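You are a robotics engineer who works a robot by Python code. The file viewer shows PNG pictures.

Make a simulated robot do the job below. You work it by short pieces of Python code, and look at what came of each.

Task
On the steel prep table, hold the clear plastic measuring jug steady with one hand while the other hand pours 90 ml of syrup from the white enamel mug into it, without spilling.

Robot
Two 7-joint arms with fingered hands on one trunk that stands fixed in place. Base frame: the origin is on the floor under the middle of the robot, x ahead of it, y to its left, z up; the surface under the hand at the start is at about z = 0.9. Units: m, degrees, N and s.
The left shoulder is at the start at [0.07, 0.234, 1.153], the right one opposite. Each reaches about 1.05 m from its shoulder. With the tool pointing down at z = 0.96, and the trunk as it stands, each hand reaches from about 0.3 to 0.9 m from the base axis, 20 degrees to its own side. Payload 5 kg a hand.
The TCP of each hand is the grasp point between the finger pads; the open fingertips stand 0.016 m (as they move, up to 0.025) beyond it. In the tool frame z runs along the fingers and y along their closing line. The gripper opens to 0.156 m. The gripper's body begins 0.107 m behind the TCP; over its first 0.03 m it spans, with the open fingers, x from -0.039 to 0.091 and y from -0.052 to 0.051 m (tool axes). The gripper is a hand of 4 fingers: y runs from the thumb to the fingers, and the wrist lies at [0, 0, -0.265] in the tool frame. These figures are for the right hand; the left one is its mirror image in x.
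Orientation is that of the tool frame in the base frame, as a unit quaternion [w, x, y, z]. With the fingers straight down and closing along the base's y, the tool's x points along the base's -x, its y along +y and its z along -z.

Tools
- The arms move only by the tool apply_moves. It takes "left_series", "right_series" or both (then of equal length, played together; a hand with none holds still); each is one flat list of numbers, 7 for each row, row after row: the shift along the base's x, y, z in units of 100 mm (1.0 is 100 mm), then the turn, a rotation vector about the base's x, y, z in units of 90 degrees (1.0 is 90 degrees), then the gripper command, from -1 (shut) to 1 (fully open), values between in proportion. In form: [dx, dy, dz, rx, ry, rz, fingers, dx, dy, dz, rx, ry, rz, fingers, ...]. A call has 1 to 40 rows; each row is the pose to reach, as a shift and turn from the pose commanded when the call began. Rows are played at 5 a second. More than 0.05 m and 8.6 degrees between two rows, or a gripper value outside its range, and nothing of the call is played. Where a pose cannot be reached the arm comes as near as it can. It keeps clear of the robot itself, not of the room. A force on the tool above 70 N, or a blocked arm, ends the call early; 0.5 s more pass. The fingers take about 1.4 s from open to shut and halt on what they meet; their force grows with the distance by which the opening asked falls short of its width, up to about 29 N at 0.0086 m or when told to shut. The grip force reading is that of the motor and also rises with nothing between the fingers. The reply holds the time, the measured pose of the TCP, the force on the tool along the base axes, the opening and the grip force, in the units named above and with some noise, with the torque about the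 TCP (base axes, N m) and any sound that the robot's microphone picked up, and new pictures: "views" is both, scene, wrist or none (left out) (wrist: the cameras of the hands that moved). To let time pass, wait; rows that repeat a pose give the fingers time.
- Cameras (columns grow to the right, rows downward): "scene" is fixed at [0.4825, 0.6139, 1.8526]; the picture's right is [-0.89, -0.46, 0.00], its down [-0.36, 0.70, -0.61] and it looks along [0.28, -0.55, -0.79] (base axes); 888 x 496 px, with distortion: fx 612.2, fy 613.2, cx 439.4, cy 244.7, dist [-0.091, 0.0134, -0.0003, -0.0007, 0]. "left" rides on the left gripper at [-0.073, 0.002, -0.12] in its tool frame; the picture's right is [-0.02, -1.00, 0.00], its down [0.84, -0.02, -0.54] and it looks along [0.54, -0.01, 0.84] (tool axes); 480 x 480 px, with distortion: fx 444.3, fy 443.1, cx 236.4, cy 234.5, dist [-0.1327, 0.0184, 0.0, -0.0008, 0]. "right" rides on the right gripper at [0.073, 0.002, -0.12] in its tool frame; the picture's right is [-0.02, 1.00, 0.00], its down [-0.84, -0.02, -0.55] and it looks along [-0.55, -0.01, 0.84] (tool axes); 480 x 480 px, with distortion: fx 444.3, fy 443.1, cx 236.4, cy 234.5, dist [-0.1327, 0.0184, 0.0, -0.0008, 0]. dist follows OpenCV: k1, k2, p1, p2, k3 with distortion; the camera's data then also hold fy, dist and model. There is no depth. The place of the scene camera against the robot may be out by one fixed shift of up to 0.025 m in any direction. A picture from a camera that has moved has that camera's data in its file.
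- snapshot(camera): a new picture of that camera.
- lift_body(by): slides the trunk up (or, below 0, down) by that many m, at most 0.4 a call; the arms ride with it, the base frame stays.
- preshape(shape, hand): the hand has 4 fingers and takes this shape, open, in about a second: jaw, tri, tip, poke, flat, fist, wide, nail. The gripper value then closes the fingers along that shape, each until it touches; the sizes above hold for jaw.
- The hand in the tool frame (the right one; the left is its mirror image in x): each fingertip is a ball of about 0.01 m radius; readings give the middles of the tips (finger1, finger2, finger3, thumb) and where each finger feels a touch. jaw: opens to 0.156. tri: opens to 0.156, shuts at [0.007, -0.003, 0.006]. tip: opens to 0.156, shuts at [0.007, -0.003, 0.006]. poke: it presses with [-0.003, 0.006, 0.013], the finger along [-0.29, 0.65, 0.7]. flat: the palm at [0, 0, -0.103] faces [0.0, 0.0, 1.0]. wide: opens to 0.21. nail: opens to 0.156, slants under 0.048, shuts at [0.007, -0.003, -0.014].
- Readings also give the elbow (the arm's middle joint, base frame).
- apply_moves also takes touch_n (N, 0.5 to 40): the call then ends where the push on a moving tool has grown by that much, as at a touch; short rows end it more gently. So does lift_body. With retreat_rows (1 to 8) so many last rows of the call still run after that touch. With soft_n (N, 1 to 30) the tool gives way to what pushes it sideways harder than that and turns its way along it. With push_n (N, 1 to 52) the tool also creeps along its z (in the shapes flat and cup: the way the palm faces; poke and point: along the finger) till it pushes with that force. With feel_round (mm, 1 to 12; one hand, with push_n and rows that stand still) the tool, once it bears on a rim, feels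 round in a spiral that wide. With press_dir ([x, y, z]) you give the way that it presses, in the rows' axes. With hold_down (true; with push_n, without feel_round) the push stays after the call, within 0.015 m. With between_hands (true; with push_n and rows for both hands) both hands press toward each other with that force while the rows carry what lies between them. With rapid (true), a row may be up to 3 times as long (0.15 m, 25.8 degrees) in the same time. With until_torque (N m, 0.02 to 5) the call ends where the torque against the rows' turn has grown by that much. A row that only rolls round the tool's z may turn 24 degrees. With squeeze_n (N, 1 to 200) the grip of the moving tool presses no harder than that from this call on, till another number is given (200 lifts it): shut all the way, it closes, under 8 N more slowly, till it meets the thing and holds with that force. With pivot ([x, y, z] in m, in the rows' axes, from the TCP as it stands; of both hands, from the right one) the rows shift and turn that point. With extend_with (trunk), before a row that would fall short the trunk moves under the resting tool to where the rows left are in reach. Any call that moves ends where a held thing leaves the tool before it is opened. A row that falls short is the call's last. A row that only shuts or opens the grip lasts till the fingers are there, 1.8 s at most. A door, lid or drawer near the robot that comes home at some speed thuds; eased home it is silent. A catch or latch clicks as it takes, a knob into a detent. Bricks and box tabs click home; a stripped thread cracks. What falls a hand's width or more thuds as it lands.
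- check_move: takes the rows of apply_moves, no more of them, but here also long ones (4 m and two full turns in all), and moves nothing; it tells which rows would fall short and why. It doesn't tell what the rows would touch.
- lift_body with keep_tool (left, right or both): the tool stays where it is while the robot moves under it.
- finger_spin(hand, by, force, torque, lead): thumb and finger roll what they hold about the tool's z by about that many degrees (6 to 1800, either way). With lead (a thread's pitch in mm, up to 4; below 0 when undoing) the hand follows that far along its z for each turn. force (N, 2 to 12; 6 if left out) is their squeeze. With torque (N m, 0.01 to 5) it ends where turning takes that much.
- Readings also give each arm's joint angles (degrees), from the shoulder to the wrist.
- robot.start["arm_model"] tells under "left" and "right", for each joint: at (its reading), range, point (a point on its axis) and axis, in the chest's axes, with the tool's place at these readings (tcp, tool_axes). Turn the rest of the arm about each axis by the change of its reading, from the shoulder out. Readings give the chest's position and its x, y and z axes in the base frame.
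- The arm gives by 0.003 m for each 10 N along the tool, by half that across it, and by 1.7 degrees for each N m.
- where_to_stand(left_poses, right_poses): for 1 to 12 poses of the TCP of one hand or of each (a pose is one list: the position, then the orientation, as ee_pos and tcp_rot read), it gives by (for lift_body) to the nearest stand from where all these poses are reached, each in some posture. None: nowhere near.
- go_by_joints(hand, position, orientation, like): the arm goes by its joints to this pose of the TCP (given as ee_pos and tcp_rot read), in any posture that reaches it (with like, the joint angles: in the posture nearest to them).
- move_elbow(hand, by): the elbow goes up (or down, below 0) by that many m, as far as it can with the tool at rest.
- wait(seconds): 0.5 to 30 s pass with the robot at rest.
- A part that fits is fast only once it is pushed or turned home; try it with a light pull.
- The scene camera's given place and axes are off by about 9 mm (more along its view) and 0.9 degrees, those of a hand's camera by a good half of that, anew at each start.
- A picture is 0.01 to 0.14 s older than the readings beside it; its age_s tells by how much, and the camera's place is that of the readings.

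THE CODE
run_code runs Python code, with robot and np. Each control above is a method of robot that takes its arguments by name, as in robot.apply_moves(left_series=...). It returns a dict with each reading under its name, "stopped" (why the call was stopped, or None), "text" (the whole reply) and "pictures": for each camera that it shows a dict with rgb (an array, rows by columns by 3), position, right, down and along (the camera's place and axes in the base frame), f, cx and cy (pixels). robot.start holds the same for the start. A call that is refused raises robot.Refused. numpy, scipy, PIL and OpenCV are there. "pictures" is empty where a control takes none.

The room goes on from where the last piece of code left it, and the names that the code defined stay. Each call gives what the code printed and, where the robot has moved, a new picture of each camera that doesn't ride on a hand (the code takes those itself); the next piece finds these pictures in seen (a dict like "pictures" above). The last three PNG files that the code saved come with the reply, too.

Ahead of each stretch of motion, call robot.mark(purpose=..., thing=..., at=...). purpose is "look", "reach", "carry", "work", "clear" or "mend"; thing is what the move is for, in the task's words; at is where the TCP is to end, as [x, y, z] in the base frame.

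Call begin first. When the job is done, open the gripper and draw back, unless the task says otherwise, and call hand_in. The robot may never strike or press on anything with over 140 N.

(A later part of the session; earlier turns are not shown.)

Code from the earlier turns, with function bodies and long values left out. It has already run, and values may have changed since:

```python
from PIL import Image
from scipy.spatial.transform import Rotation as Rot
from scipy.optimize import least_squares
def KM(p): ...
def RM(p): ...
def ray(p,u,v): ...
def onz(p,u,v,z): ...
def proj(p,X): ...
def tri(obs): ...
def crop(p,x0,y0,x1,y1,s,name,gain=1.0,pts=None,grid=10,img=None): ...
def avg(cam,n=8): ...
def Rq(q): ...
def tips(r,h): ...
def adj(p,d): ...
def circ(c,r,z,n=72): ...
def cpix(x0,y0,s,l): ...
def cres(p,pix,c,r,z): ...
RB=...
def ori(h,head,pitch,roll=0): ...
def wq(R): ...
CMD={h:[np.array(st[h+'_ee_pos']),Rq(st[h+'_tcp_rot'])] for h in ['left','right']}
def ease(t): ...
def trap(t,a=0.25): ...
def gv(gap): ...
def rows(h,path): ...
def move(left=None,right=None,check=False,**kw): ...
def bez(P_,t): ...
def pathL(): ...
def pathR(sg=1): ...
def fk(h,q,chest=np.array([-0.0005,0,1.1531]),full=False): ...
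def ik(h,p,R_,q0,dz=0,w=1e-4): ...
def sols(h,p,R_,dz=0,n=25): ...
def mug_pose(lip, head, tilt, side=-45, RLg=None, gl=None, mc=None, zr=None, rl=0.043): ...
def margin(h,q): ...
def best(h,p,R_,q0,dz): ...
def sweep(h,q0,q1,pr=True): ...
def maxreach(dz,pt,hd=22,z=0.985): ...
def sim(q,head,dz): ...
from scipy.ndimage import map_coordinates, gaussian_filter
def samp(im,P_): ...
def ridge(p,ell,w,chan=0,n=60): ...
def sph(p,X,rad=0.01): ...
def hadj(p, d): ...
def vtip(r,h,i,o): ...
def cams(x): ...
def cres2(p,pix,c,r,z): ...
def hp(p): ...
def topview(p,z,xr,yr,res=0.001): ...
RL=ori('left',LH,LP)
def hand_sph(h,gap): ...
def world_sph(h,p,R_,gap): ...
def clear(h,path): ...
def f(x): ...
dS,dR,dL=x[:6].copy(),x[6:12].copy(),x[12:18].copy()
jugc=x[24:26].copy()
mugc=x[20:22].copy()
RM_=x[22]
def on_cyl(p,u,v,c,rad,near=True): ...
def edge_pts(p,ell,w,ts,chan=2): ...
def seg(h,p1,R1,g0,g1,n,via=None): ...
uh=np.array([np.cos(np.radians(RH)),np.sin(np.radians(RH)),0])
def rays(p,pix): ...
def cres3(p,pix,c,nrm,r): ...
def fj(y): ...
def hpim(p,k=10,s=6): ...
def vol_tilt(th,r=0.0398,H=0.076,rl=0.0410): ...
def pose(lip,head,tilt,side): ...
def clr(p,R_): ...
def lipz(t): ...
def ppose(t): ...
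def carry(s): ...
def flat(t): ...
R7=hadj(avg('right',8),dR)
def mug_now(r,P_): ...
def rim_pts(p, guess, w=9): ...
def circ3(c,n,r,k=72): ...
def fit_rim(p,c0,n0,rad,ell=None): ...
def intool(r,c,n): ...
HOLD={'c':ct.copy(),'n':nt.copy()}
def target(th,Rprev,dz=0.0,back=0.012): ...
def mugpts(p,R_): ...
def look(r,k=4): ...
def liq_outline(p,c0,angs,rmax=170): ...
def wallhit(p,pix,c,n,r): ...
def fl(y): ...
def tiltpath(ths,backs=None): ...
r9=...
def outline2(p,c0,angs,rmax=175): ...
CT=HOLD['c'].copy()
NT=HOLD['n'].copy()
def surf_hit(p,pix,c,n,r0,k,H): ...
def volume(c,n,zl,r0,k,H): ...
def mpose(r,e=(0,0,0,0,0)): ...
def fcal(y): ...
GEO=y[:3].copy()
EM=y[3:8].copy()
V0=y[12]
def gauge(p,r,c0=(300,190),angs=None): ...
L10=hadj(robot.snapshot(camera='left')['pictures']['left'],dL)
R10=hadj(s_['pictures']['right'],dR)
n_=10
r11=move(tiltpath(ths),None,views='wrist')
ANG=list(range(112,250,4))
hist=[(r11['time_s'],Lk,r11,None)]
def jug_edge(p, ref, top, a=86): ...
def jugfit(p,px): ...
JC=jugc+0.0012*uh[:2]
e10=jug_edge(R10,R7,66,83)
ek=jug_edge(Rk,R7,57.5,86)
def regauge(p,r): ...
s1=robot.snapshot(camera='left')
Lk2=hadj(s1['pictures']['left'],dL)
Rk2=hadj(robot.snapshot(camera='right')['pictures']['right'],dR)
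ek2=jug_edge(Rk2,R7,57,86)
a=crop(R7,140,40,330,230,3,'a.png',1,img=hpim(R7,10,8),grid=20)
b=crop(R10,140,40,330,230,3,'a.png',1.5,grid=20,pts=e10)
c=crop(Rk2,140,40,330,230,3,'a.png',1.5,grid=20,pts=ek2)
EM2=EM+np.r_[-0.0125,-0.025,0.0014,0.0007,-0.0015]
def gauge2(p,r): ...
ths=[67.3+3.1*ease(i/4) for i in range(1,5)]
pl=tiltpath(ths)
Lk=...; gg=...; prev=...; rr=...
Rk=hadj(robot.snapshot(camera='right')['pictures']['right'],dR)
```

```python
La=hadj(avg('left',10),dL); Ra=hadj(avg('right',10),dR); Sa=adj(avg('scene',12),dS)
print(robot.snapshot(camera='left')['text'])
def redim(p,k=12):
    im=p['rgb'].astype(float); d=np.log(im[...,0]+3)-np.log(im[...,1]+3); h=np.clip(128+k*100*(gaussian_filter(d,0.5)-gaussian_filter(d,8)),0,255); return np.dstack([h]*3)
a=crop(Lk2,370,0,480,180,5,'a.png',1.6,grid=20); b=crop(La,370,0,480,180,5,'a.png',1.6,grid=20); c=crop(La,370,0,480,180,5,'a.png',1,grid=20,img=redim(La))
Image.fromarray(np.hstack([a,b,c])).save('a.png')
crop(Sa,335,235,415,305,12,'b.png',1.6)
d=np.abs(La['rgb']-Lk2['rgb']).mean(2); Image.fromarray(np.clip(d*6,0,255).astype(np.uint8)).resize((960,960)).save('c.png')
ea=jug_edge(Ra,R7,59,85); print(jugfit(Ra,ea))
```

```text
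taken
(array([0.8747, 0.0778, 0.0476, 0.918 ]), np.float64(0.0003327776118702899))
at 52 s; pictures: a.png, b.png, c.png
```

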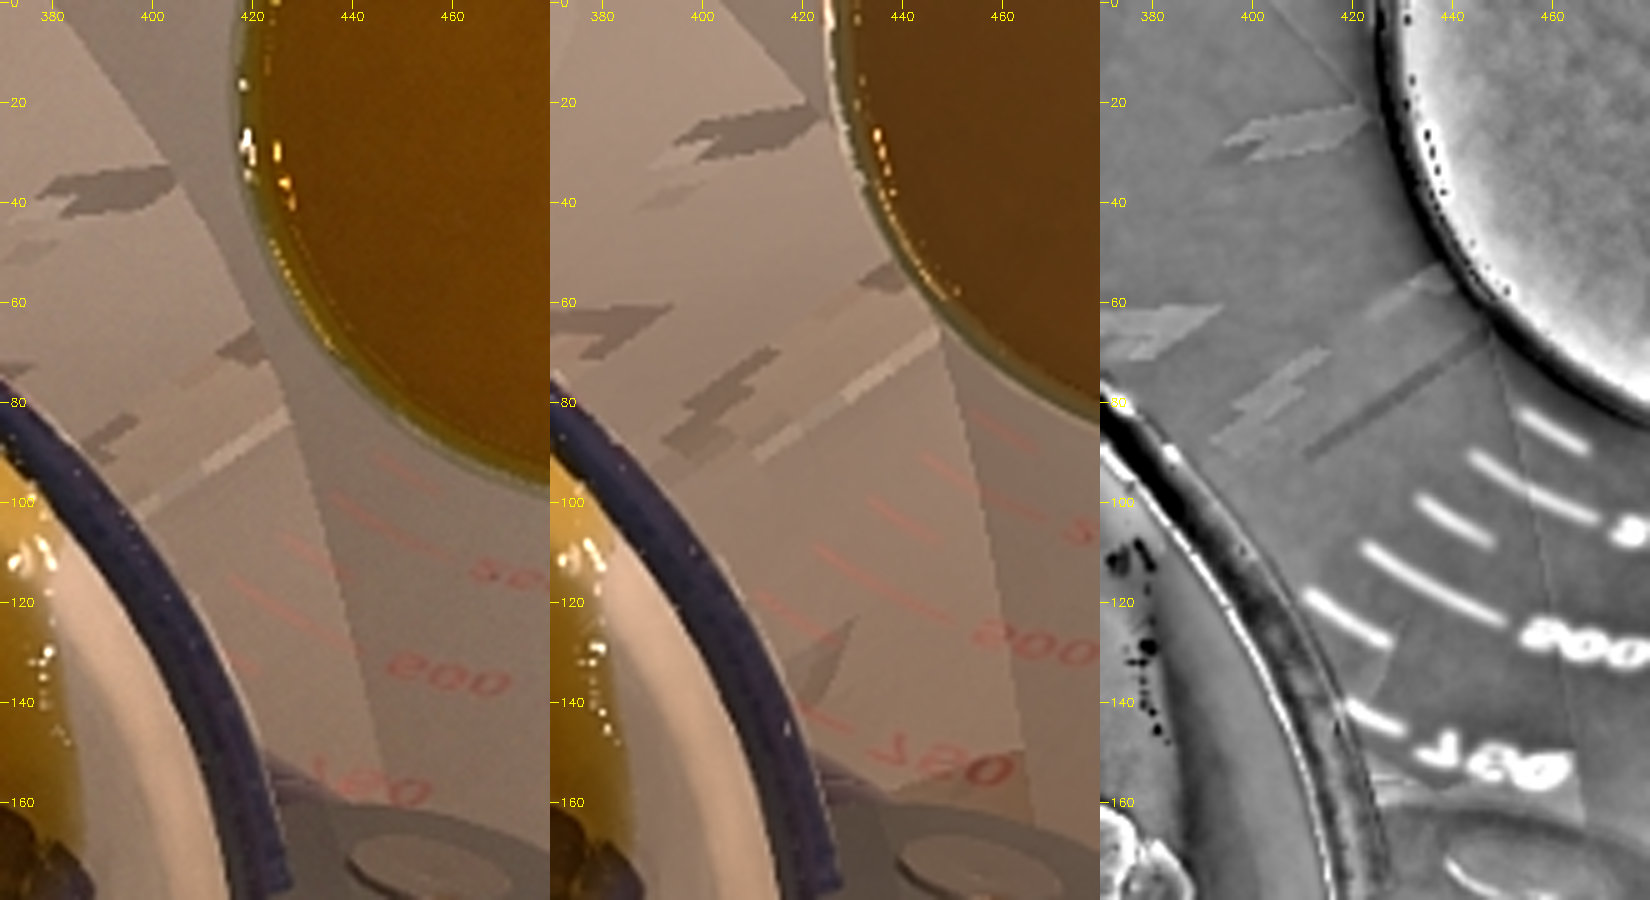

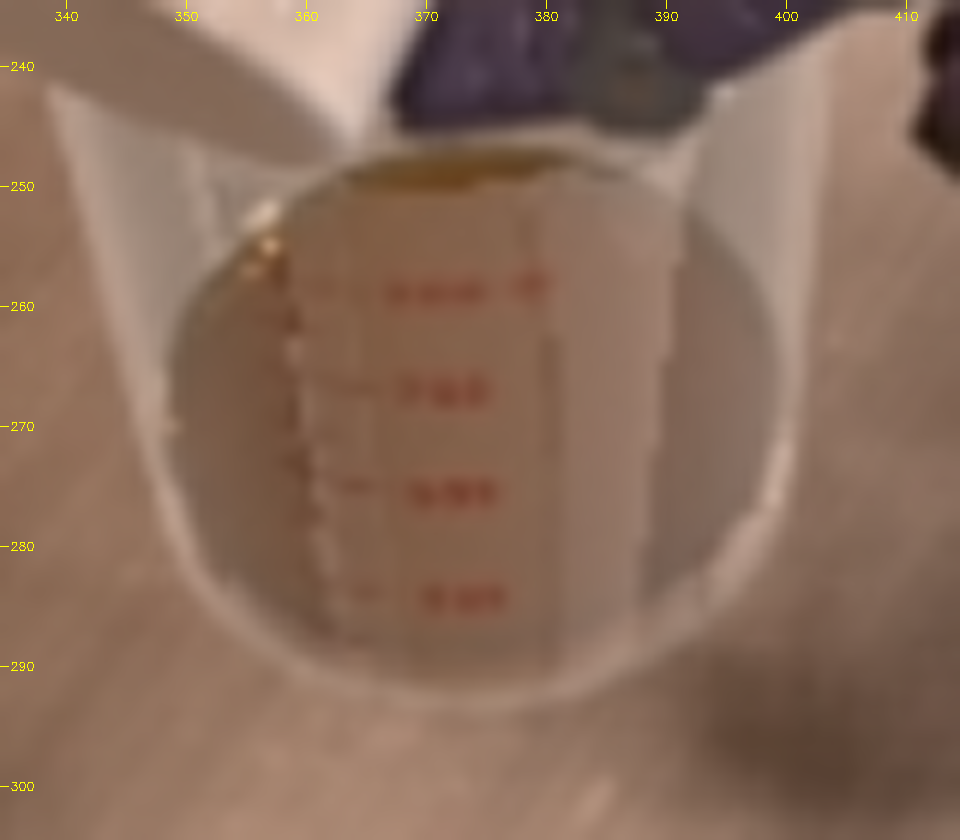

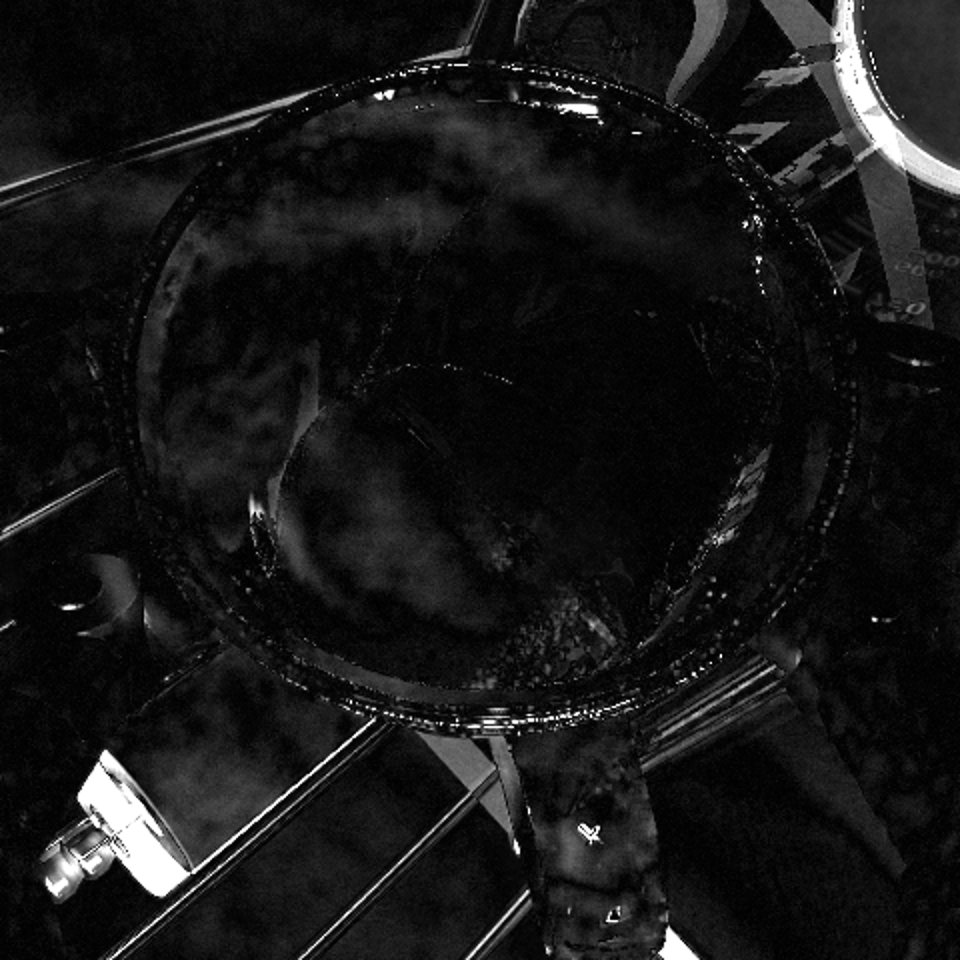

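```python
from PIL import ImageDraw
def reg(p,ref,box):
    x0,y0,x1,y1=box; A=hpim(ref)[...,0];B=hpim(p)[...,0]; yy,xx=np.mgrid[y0:y1,x0:x1]; b=(-2,)
    for dx in np.arange(-2,2.1,0.2):
        for dy in np.arange(-2,2.1,0.1):
            c=np.corrcoef(A[y0:y1,x0:x1].ravel(),samp(B,np.dstack([xx+dx,yy+dy])).ravel())[0,1]
            if c>b[0]: b=(c,dx,dy)
    return np.round(b,2)
for nm,p in [('R10',R10),('Rk2',Rk2),('Ra',Ra)]: print(nm,reg(p,R7,(150,5,330,28)),reg(p,R7,(225,214,275,224)),p['position'],p['along'])
print(R7['position'],R7['along'])
ims=[]
for p in (R7,R10,Rk2,Ra):
    im=p['rgb'].astype(float); m=im[45:100,150:320].mean(); ims.append(crop(p,144,45,324,100,7,'a.png',1,grid=10,img=np.clip((im-m)*3.5+130,0,255)))
Image.fromarray(np.vstack(ims)).save('a.png')
ims=[]
for p in (R7,R10,Rk2,Ra):
    im=p['rgb'].astype(float); m=im[195:225,215:270].mean(); ims.append(crop(p,205,185,290,228,8,'b.png',1,grid=10,img=np.clip((im-m)*3.5+130,0,255)))
Image.fromarray(np.vstack([np.hstack(ims[:2]),np.hstack(ims[2:])])).save('b.png')
for v in (72,71,67,66,59,58,57,55):
    X=None
    rr_=0.0472
    for it in range(5):
        X=on_cyl(R7,235,v,JC,rr_,False); rr_=0.0472+0.074*(X[2]-0.909)
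    print(v,X[2].round(5),round(rr_,4))
```

```text
R10 [ 0.97 -0.2  -0.1 ] [ 0.98 -0.4  -0.1 ] [0.7347 0.018  1.1273] [ 0.3487  0.1406 -0.9267]
Rk2 [ 0.95  0.4  -0.3 ] [ 0.93 -1.4  -0.2 ] [0.7347 0.018  1.1274] [ 0.3486  0.1406 -0.9268]
Ra [ 0.95  0.2  -0.3 ] [ 0.92  0.4  -0.4 ] [0.7347 0.018  1.1274] [ 0.3485  0.1405 -0.9268]
[0.7345 0.0182 1.1273] [ 0.3488  0.1406 -0.9267]
72 0.91004 0.0473
71 0.91088 0.0473
67 0.91421 0.0476
66 0.91503 0.0476
59 0.92069 0.0481
58 0.92148 0.0481
57 0.92227 0.0482
55 0.92384 0.0483
at 52 s; pictures: a.png, b.png
```

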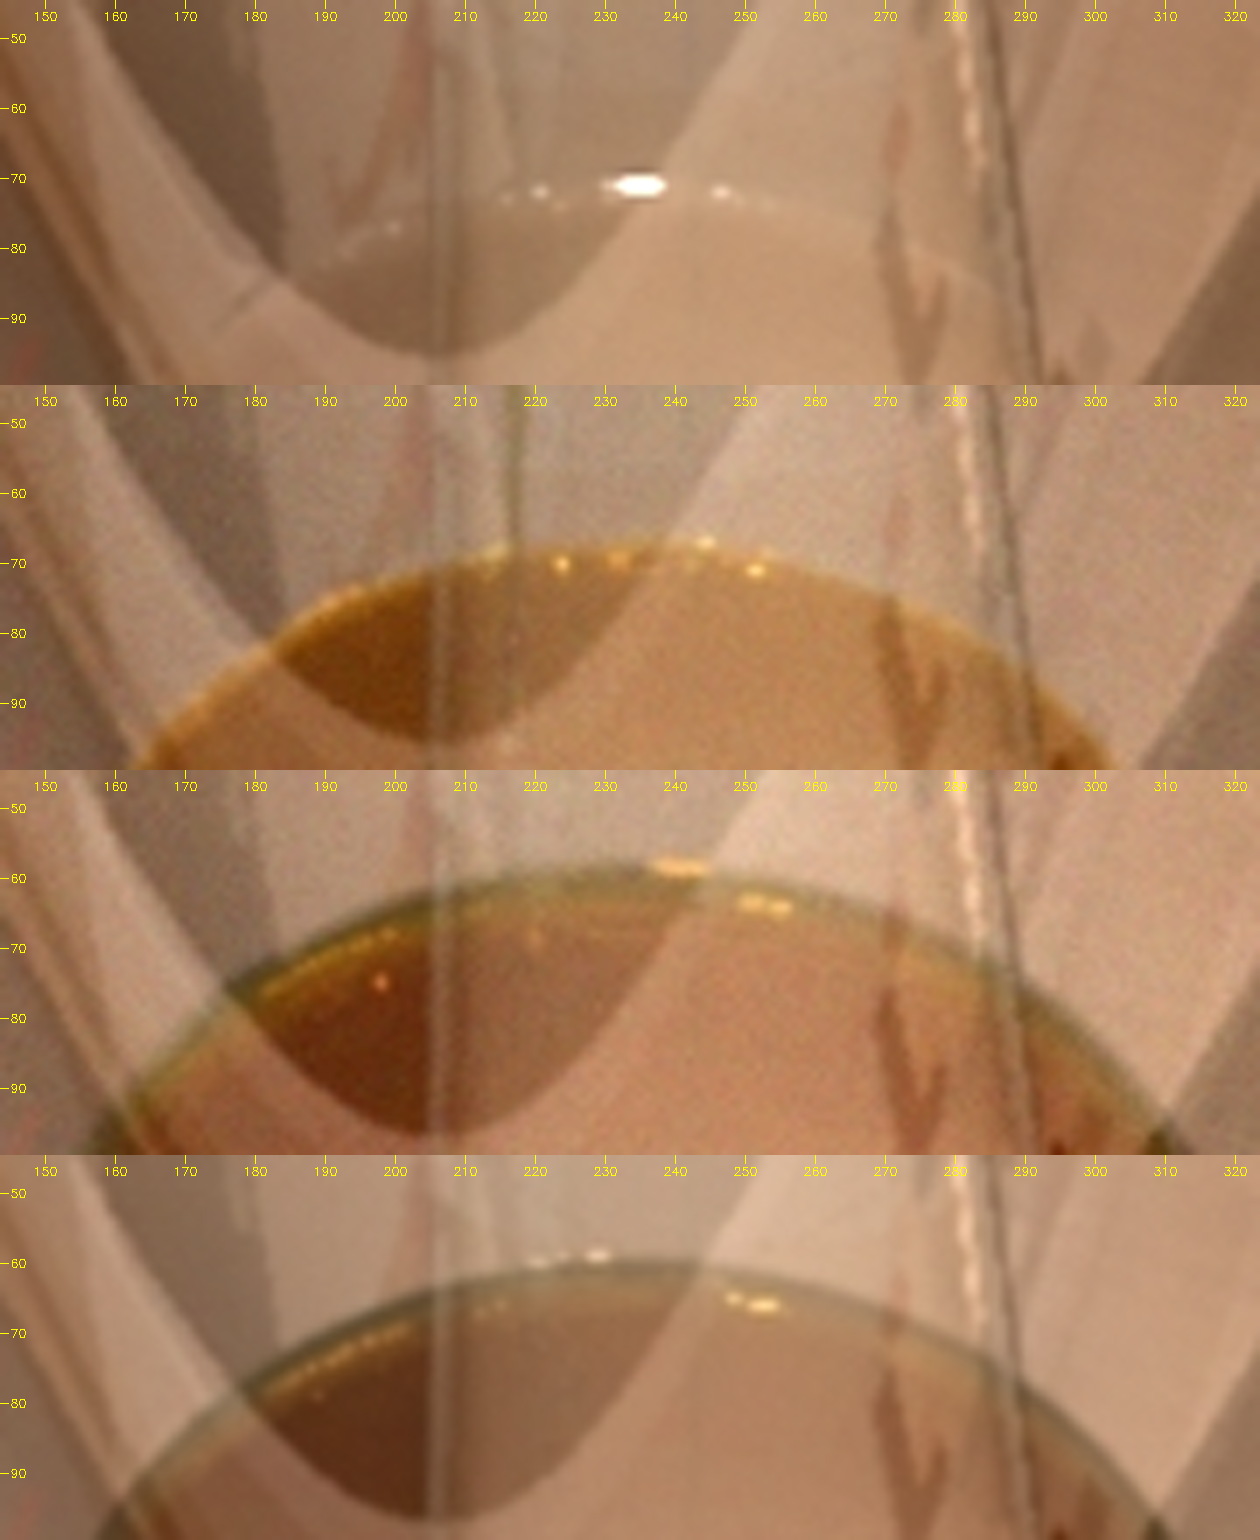

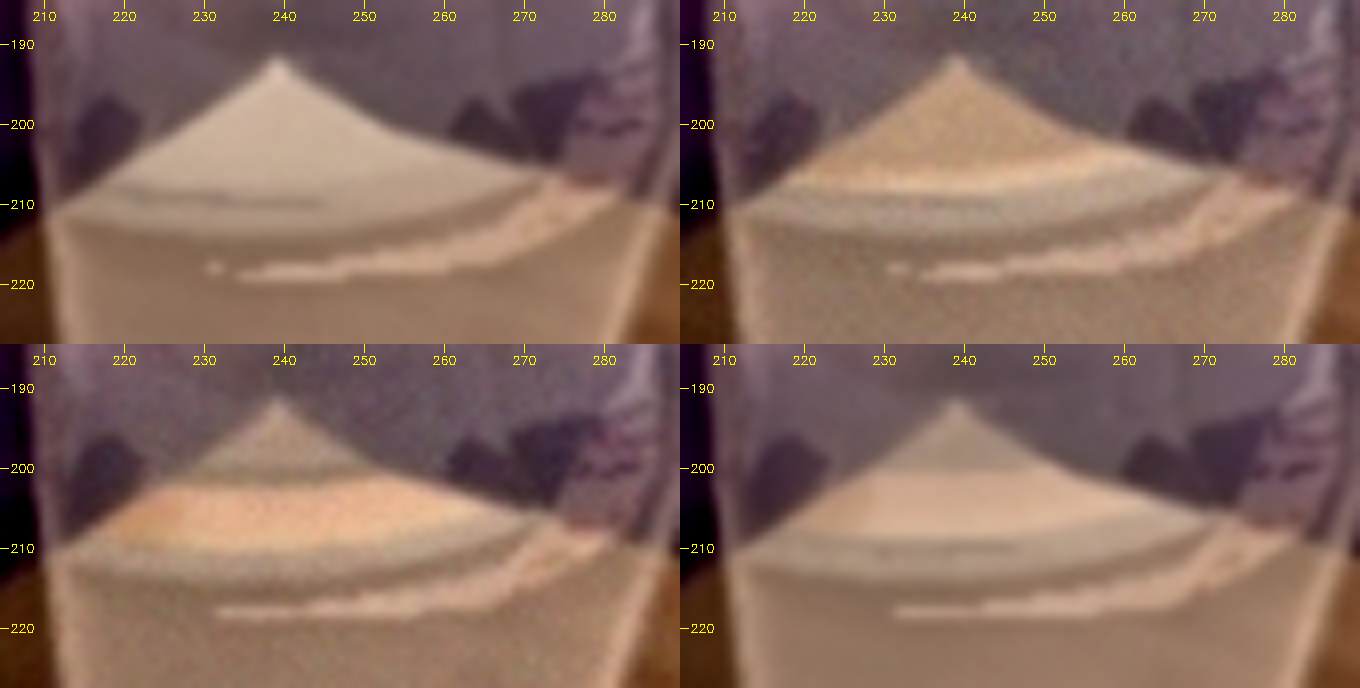

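```python
o_frozen=outline2(La,(320,170),list(range(116,258,4)))
def changed(p):
    o=outline2(p,(320,170),list(range(116,258,4)))
    return float(np.mean([np.min(np.linalg.norm(o_frozen-q,axis=1)) for q in o]))
th=70.4; awake=False; log=[]
for i in range(3):
    pl=tiltpath([th+0.65,th+1.3]); th+=1.3
    rr=move(pl,None,views='wrist'); Lk=hadj(rr['pictures']['left'],dL); ch=changed(Lk); gg=gauge2(Lk,rr)
    print(rr['time_s'],th,rr['stopped'],round(ch,2),np.round(gg[:4],4)); log.append(Lk)
    if ch>0.6: awake=True; break
if awake:
    v=gg[0]; rate=0
    for i in range(9):
        if v+rate*0.55>89.3: break
        t0=rr['time_s']; rr=robot.wait(seconds=0.5); Lk=hadj(robot.snapshot(camera='left')['pictures']['left'],dL); gg=gauge2(Lk,rr)
        rate=(gg[0]-v)/(rr['time_s']-t0); v=gg[0]; print(rr['time_s'],np.round(gg[:4],4),round(rate,1)); log.append(Lk)
        if i>1 and rate<0.2: break
    if v+rate*0.55>87.5:
        n_=9; ths=[th+(40-th)*f_ for f_ in (0.08,0.22,0.38,0.54,0.69,0.82,0.92,0.98,1.0)]
        rb=move(tiltpath(ths),None); print(rb['text']); th=40
Lz=hadj(robot.snapshot(camera='left')['pictures']['left'],dL); Rz=hadj(robot.snapshot(camera='right')['pictures']['right'],dR)
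crop(log[-1],0,0,480,480,2,'a.png',1.3,grid=40); crop(Lz,0,0,480,480,2,'b.png',1.3,grid=40); crop(Rz,120,0,360,240,4,'c.png',1.4,grid=20);
```

```text
52.3 71.7 None 0.07 [69.0566 69.9089  0.0103  0.0005]
53.0 73.0 None 0.08 [60.724  71.1359  0.0128  0.0005]
53.8 74.3 None 8.98 [83.9136 72.3894  0.0095  0.0006]
54.4 [91.7134 72.3894  0.0079  0.0008] 13.0
time_s: 56.7
left_ee_pos: [0.8675, 0.1329, 1.1264]
left_tcp_rot: [0.276, 0.438, 0.846, 0.126]
left_ft_force: [0.3, -0.2, -2.2]
left_wrist_torque: [-0.02, 0.05, -0.05]
left_finger_gap: 0.0692
left_gripper_force: 20.2
left_shape: jaw
left_fingertips: [[-0.0216, 0.0453, 0.0056], [0.0218, 0.0453, 0.0059], [0.0218, -0.0434, 0.0061], [-0.0224, -0.0445, 0.0063]]
left_touch: [[-0.0211, 0.0372, 0.0047], [0.021, 0.039, 0.007], [0.021, -0.0375, 0.0063], [-0.0214, -0.0373, 0.0051]]
left_joint angles: [117.8, 17.5, -87.7, 36.0, -92.7, 83.8, -125.8]
left_elbow: [0.3723, 0.3102, 1.153]
right_ee_pos: [0.7874, 0.038, 0.9866]
right_tcp_rot: [-0.082, 0.867, 0.191, 0.452]
right_ft_force: [-0.8, -1.3, 0.4]
right_wrist_torque: [-0.04, 0.08, -0.05]
right_finger_gap: 0.0128
right_gripper_force: 19.7
right_shape: jaw
right_fingertips: [[0.0221, 0.0072, 0.0017], [-0.0223, 0.0154, 0.0044], [-0.0223, -0.0124, 0.0035], [0.0216, -0.007, 0.002]]
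right_touch: [-, [-0.0191, 0.0119, 0.0141], [-0.0209, -0.0095, 0.014], -]
right_joint angles: [-66.3, 146.6, 82.7, 86.8, -103.0, 51.2, -51.6]
right_elbow: [0.3588, -0.401, 1.1148]
left joints allow a turn about the tool's z of: [40.0, -290.0]
trunk travel left (down, up): [-0.379, 0.561]
chest position: [0.0007, -0.0004, 0.9913]
chest axes: [[1.0, 0.0, -0.0003], [0.0, 1.0, -0.0002], [0.0003, 0.0002, 1.0]]
at 57 s; pictures: scene, a.png, b.png, c.png
```

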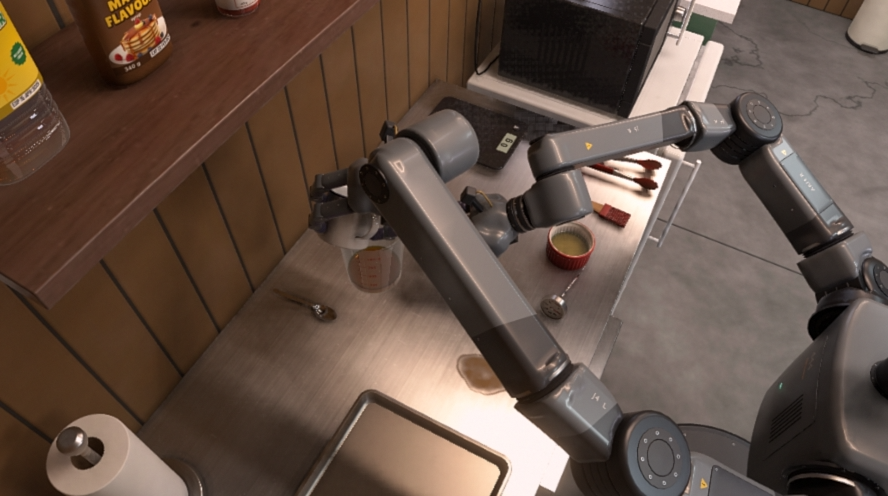

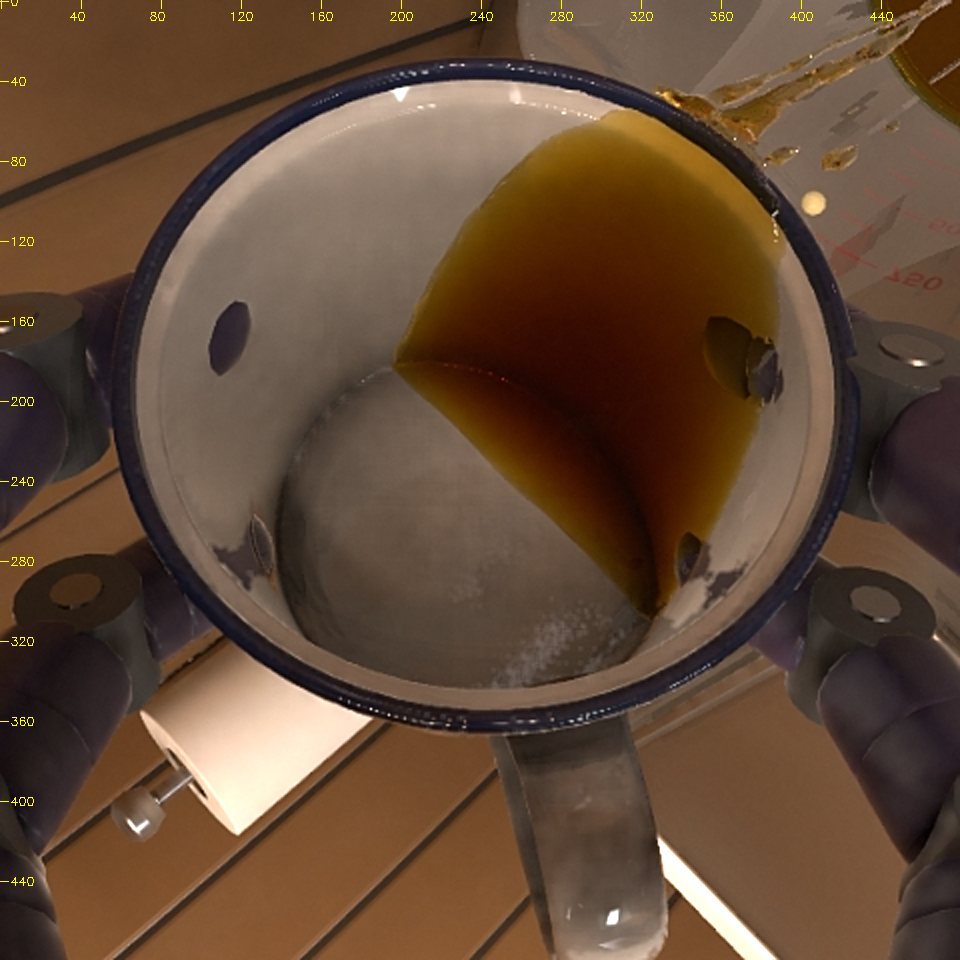

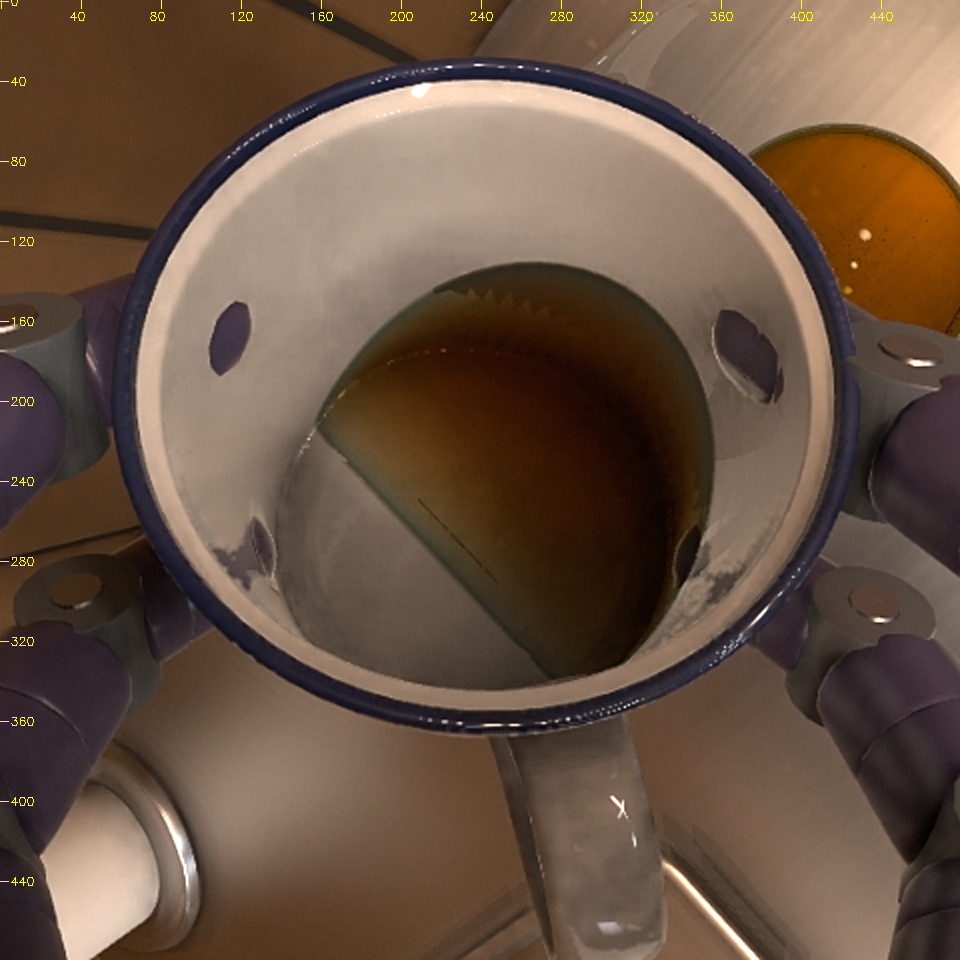

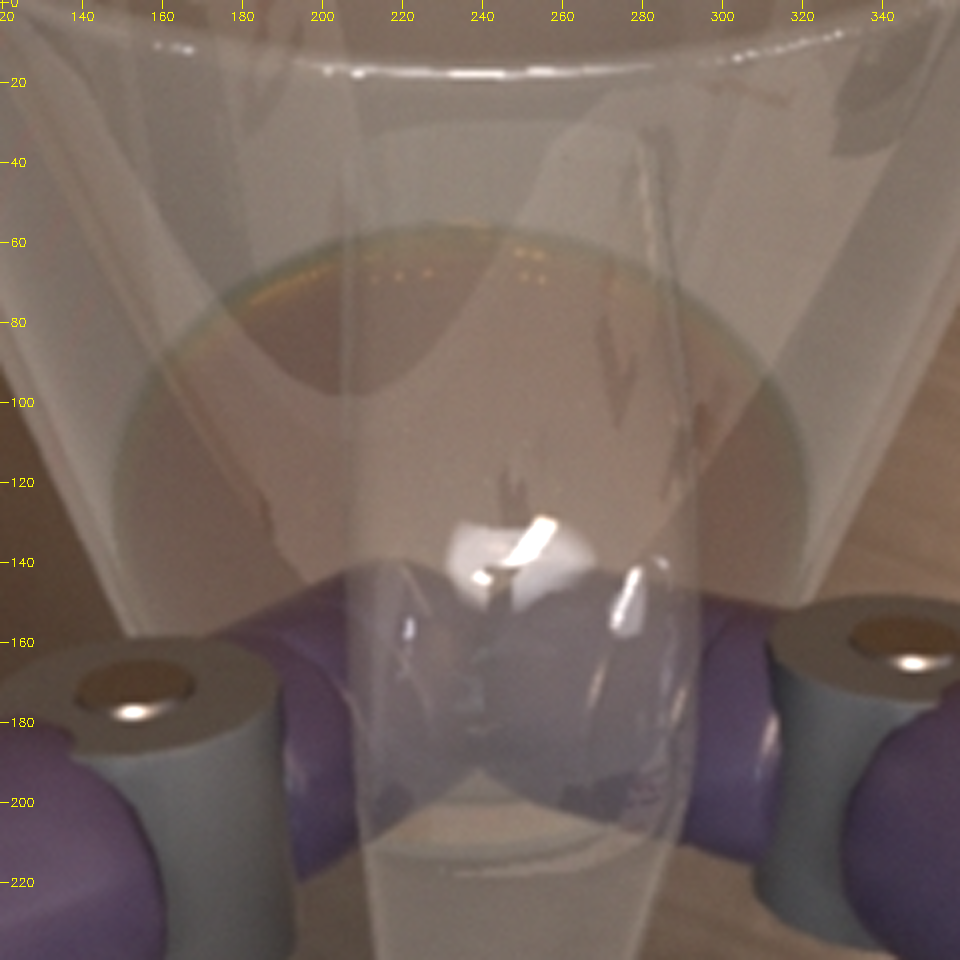

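```python
Lb=hadj(avg('left',8),dL); Rb=hadj(avg('right',10),dR); Sb=adj(avg('scene',8),dS)
def outline3(p,guess,w=7):
    g=gaussian_filter(np.log(p['rgb'][...,0].astype(float)+3),0.6); c=np.mean(guess,0); out=[]
    for q in np.array(guess):
        u=(q-c)/np.linalg.norm(q-c); s=np.arange(-w,w,0.1); P_=q+s[:,None]*u; out.append(P_[np.argmax(gaussian_filter(np.gradient(samp(g,P_)),4))])
    return np.array(out)
ob=outline3(Lb,cpix(0,0,2,[(330,398),(355,360),(390,320),(435,288),(480,269),(530,262),(580,271),(630,296),(675,343),(703,400),(714,460),(710,510),(345,458),(385,500),(425,543),(465,585),(505,628),(540,665)]))
for nm,E in (('EM',EM),('EM2',EM2)):
    c,n=mpose(rb,E); z=surf_hit(Lb,ob,c,n,*GEO)[:,2]; print(nm,V0-volume(c,n,np.median(z),*GEO),((z-np.median(z))*1e3).round(1))
def f(y):
    cc,nn=mpose(rb,EM2+np.r_[y[:2],0,0,0]); return np.r_[(surf_hit(Lb,ob,cc,nn,*GEO)[:,2]-y[2])/5e-4,y[:2]/0.02]
g=least_squares(f,[0,0,np.median(z)],loss='soft_l1',x_scale=[1e-2,1e-2,1e-3]); cc,nn=mpose(rb,EM2+np.r_[g.x[:2],0,0,0]); print('free',V0-volume(cc,nn,g.x[2],*GEO),g.x,np.abs(g.fun).mean())
print(reg(Rb,R7,(150,5,330,28)),reg(Rb,R7,(225,214,275,224)))
ims=[]
for p in (R7,Ra,Rb):
    im=p['rgb'].astype(float); m=im[45:100,150:320].mean(); ims.append(crop(p,144,45,324,100,7,'a.png',1,grid=10,img=np.clip((im-m)*3.5+130,0,255)))
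Image.fromarray(np.vstack(ims)).save('a.png')
for p in (R7,Ra,Rb): print(np.round(p['rgb'][52:77,231:234,0].mean(1)).astype(int))
crop(Lb,0,0,480,480,2,'b.png',1.3,grid=40,pts=ob); crop(Sb,290,170,470,340,6,'c.png',1.5,grid=20);
```

```text
EM 93.21653592389629 [ 0.2  0.3  0.6  1.   0.7  0.4  0.1 -0.3 -0.8 -1.5 -2.1 -2.8 -0.2  0.1 -0.  -0.   0.  -0. ]
EM2 93.12273502917931 [ 2.6  2.5  2.7  3.1  2.8  2.6  2.2  1.7  0.7 -0.8 -2.6 -4.9 -1.1 -0.8 -0.9 -0.8 -0.7 -0.7]
free 95.22789843728467 [-0.0399  0.008   1.1002] 1.4327801933515787
[ 0.96  0.4  -0.7 ] [ 0.93  1.4  -0.7 ]
[106 106 106 106 106 106 106 105 105 105 105 106 106 105 106 106 106 105 120 144 123 113 110 108 109]
[104 104 104 104 104 103 103 100  93  90  92  93  95  95  95  93  93  93  92  93  93  93  92  92  92]
[105 106 106 105  98  94  94  95  95  95  96  97  98  97  95  95  95  95  95  95  95  94  94  94  94]
at 58 s; pictures: a.png, b.png, c.png
```

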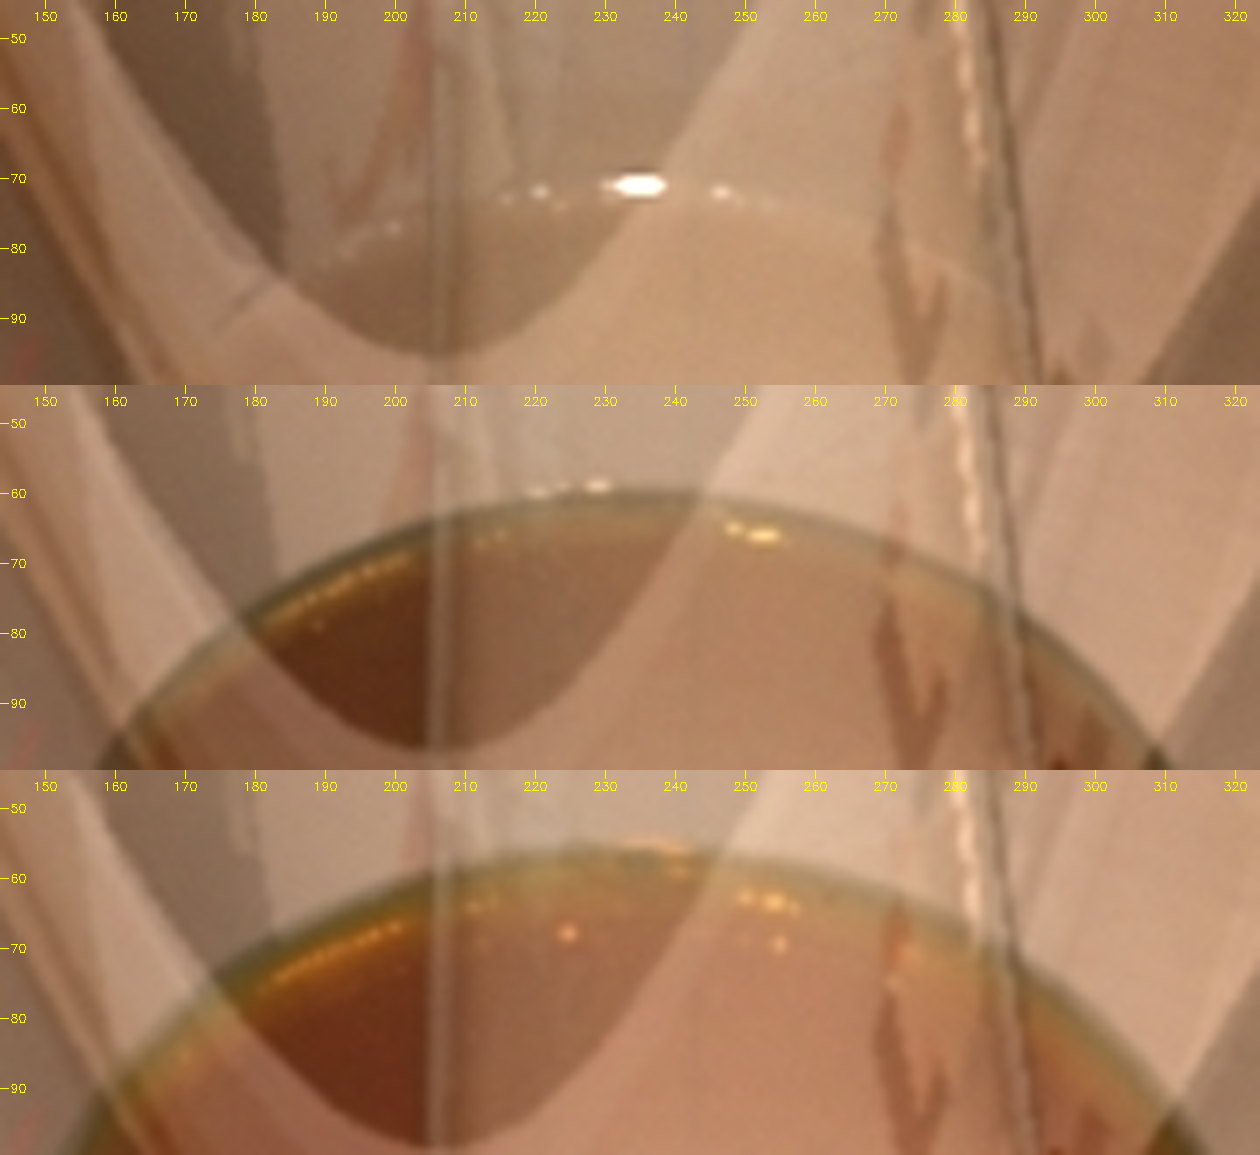

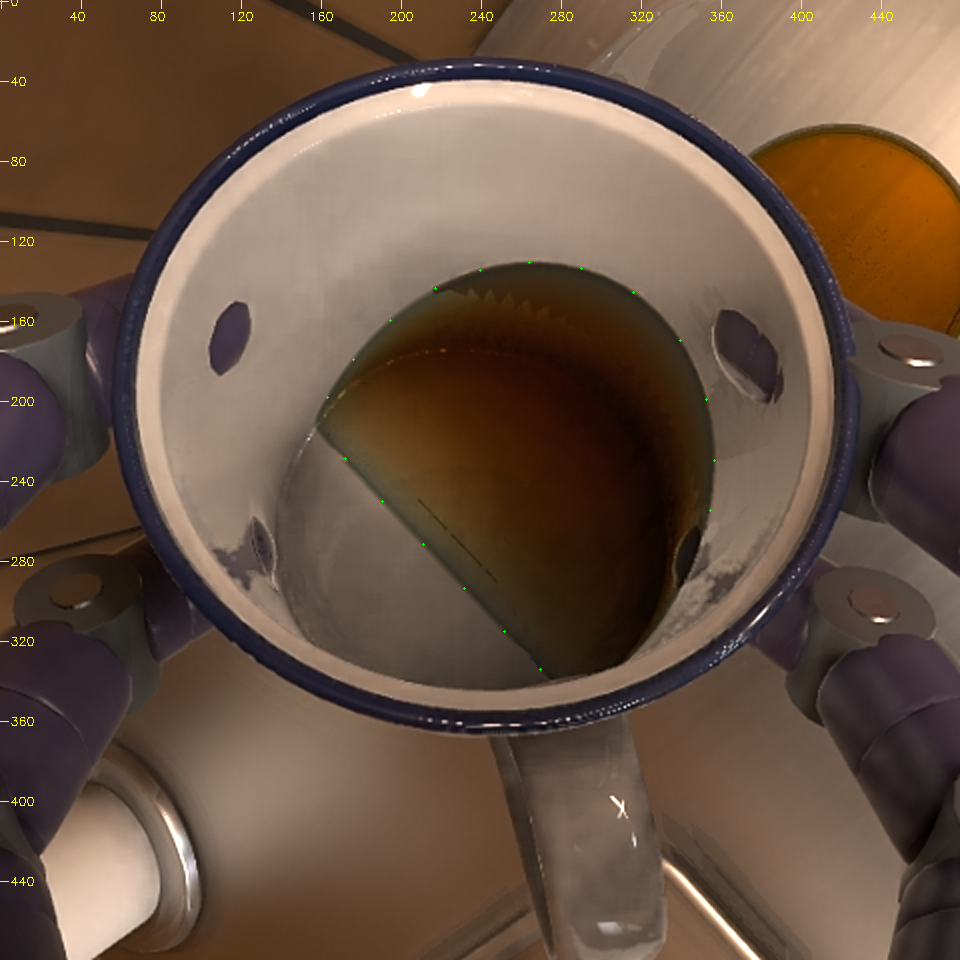

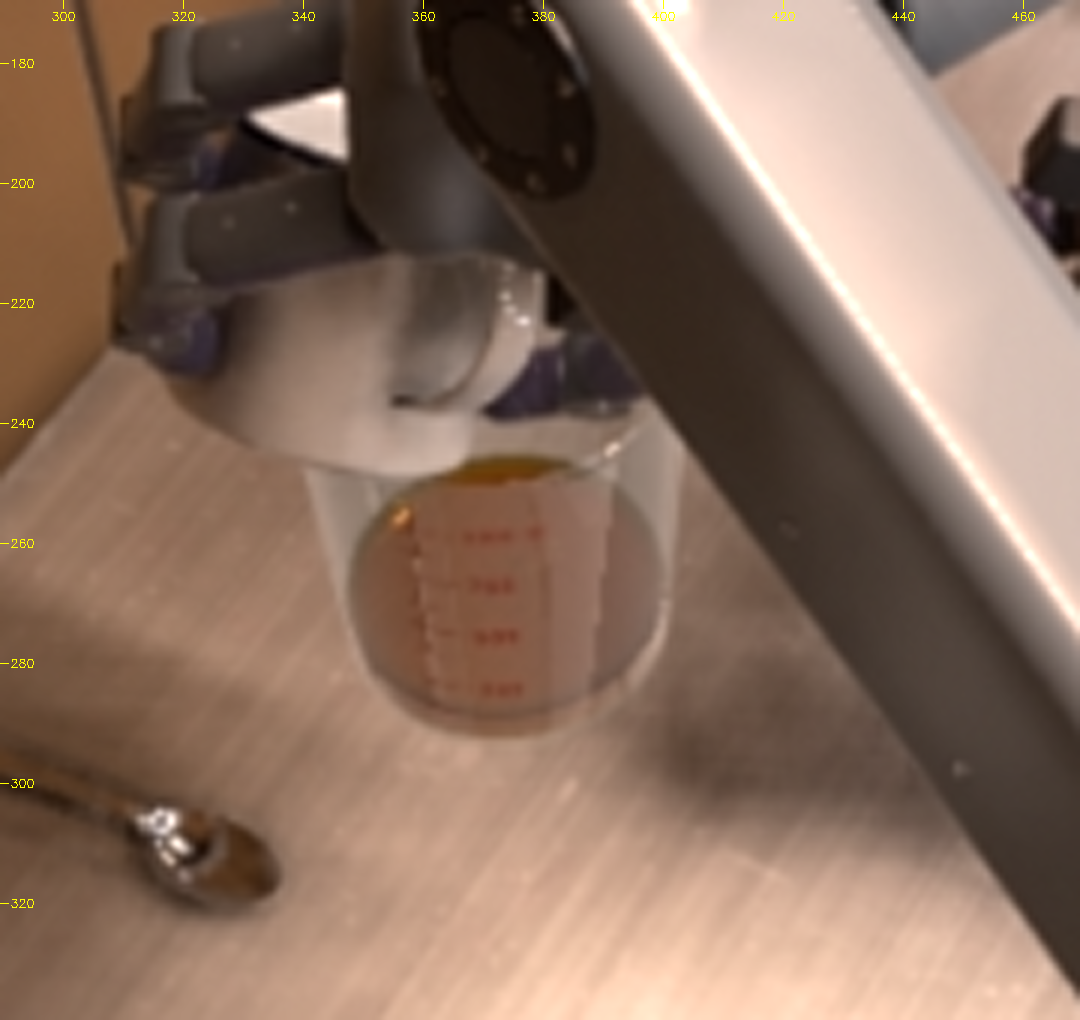

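```python
c1,n1,px,e=fit_rim(Lb,*mpose(rb,EM),RM_); ctb,ntb=intool(rb,c1,n1); print(ctb,ntb,Rot.from_rotvec([0,EM[0],EM[1]]).apply(NT),CT+EM[2:5])
ntb=ntb+Rot.from_rotvec([0,EM[0],EM[1]]).apply(NT); ntb/=np.linalg.norm(ntb); HOLD['c']=ctb; HOLD['n']=ntb
def align(a,b):
    ax=np.cross(a,b); s=np.linalg.norm(ax); return Rot.from_rotvec(ax/max(s,1e-9)*np.arctan2(s,a@b))
RU=align(RL.apply(ntb),np.array([0,0,1.]))*RL
pU=np.r_[mugc,0.9785]-RU.apply(ctb); print(pU,(RU*RB['left'].inv()).as_euler('ZYX',degrees=True))
p0,Rc=CMD['left']; Tt=align(np.array([0,0,1.]),Rc.apply(ntb)); dl=(Tt.inv()*Rc*RU.inv()).as_rotvec(); print(np.degrees(dl))
pA=pU+[0,0,0.006]
def back(s):
    p=bez([p0,p0+[0,0.05,0.012],np.array([0.868,0.32,1.15]),pA+[0,0,0.12],pA],s)
    return p,Rot.from_rotvec(Tt.as_rotvec()*(1-ease(s/0.42)))*Rot.from_rotvec(dl*(1-ease((s-0.14)/0.78)))*RU,-1.0
N=34; pl=[back(trap(i/N,0.25)) for i in range(1,N+1)]
print(np.array([clr(p,R_) for p,R_,g in pl]).min(0),clear('left',[(p,R_,gv(0.072)) for p,R_,g in pl]))
ck=move(pl,None,check=True); print(ck['text'])
if 'every row' in ck['text'] and rows.info[1]<8.5:
    robot.mark(purpose='carry',thing='white enamel mug',at=[float(v) for v in pU])
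    rc=move(pl,None); print(rc['text'])
    Lc=hadj(avg('left',8),dL)
    c,n,px,e=fit_rim(Lc,np.array(rc['left_ee_pos'])+Rq(rc['left_tcp_rot']).apply(ctb),np.array([0,0,1.]),RM_); print(c,n,intool(rc,c,n))
    crop(Lc,0,0,480,480,2,'a.png',1.4,grid=40,pts=px)
```

```text
[-0.0317 -0.0009 -0.019 ] [-0.8045 -0.0026 -0.5939] [-0.7988 -0.0082 -0.6016] [-0.0308 -0.0011 -0.0191]
[0.8828 0.4186 0.9417] [51.7873 36.7079 -0.3862]
[ -0.      -0.     -93.9546]
[0.035 0.019 0.071 0.906] {'ram': 0.227, 'red': 0.325, 'therm': 0.26, 'jug': 0.037, 'towel': 0.074, 'table': 0.016}
left (np.float64(0.0165), np.float64(7.07))
every row is in reach
left fingertips at the last pose, as now bent (base frame): [[0.858, 0.46, 0.962], [0.842, 0.44, 0.926], [0.912, 0.385, 0.927], [0.928, 0.406, 0.962]]
time_s: 64.8
left_ee_pos: [0.8824, 0.4184, 0.9477]
left_tcp_rot: [0.402, -0.393, 0.804, 0.194]
left_ft_force: [0.2, 0.3, -3.3]
left_wrist_torque: [0.01, 0.01, 0.01]
left_finger_gap: 0.0691
left_gripper_force: 19.8
left_shape: jaw
left_fingertips: [[-0.0216, 0.0453, 0.0056], [0.0218, 0.0453, 0.0059], [0.0218, -0.0434, 0.0061], [-0.0223, -0.0429, 0.0056]]
left_touch: [[-0.0214, 0.0376, 0.0051], [0.0211, 0.0397, 0.007], [0.0205, -0.0381, 0.0067], [-0.022, -0.0375, 0.0045]]
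left_joint angles: [109.4, 36.0, -101.1, 57.4, -127.6, 81.8, -17.3]
left_elbow: [0.3556, 0.4132, 1.0875]
right_ee_pos: [0.7874, 0.0379, 0.9866]
right_tcp_rot: [-0.082, 0.867, 0.191, 0.452]
right_ft_force: [0.2, -0.5, 1.2]
right_wrist_torque: [-0.03, 0.09, 0.02]
right_finger_gap: 0.0128
right_gripper_force: 20.4
right_shape: jaw
right_fingertips: [[0.0221, 0.0072, 0.0017], [-0.0223, 0.0154, 0.0044], [-0.0223, -0.0124, 0.0035], [0.0216, -0.007, 0.002]]
right_touch: [-, [-0.0188, 0.0116, 0.0137], [-0.0217, -0.0092, 0.0143], -]
right_joint angles: [-66.3, 146.6, 82.7, 86.8, -102.9, 51.2, -51.6]
right_elbow: [0.3588, -0.401, 1.1148]
left joints allow a turn about the tool's z of: [160.0, -200.0]
trunk travel left (down, up): [-0.379, 0.561]
chest position: [0.0007, -0.0004, 0.9912]
chest axes: [[1.0, 0.0, -0.0003], [0.0, 1.0, -0.0002], [0.0003, 0.0002, 1.0]]
[0.8842 0.4202 0.9834] [-0.0204 -0.0106  0.9997] (array([-0.03  , -0.0005, -0.0195]), array([-0.7861,  0.0055, -0.6181]))
at 65 s; pictures: scene, a.png
```

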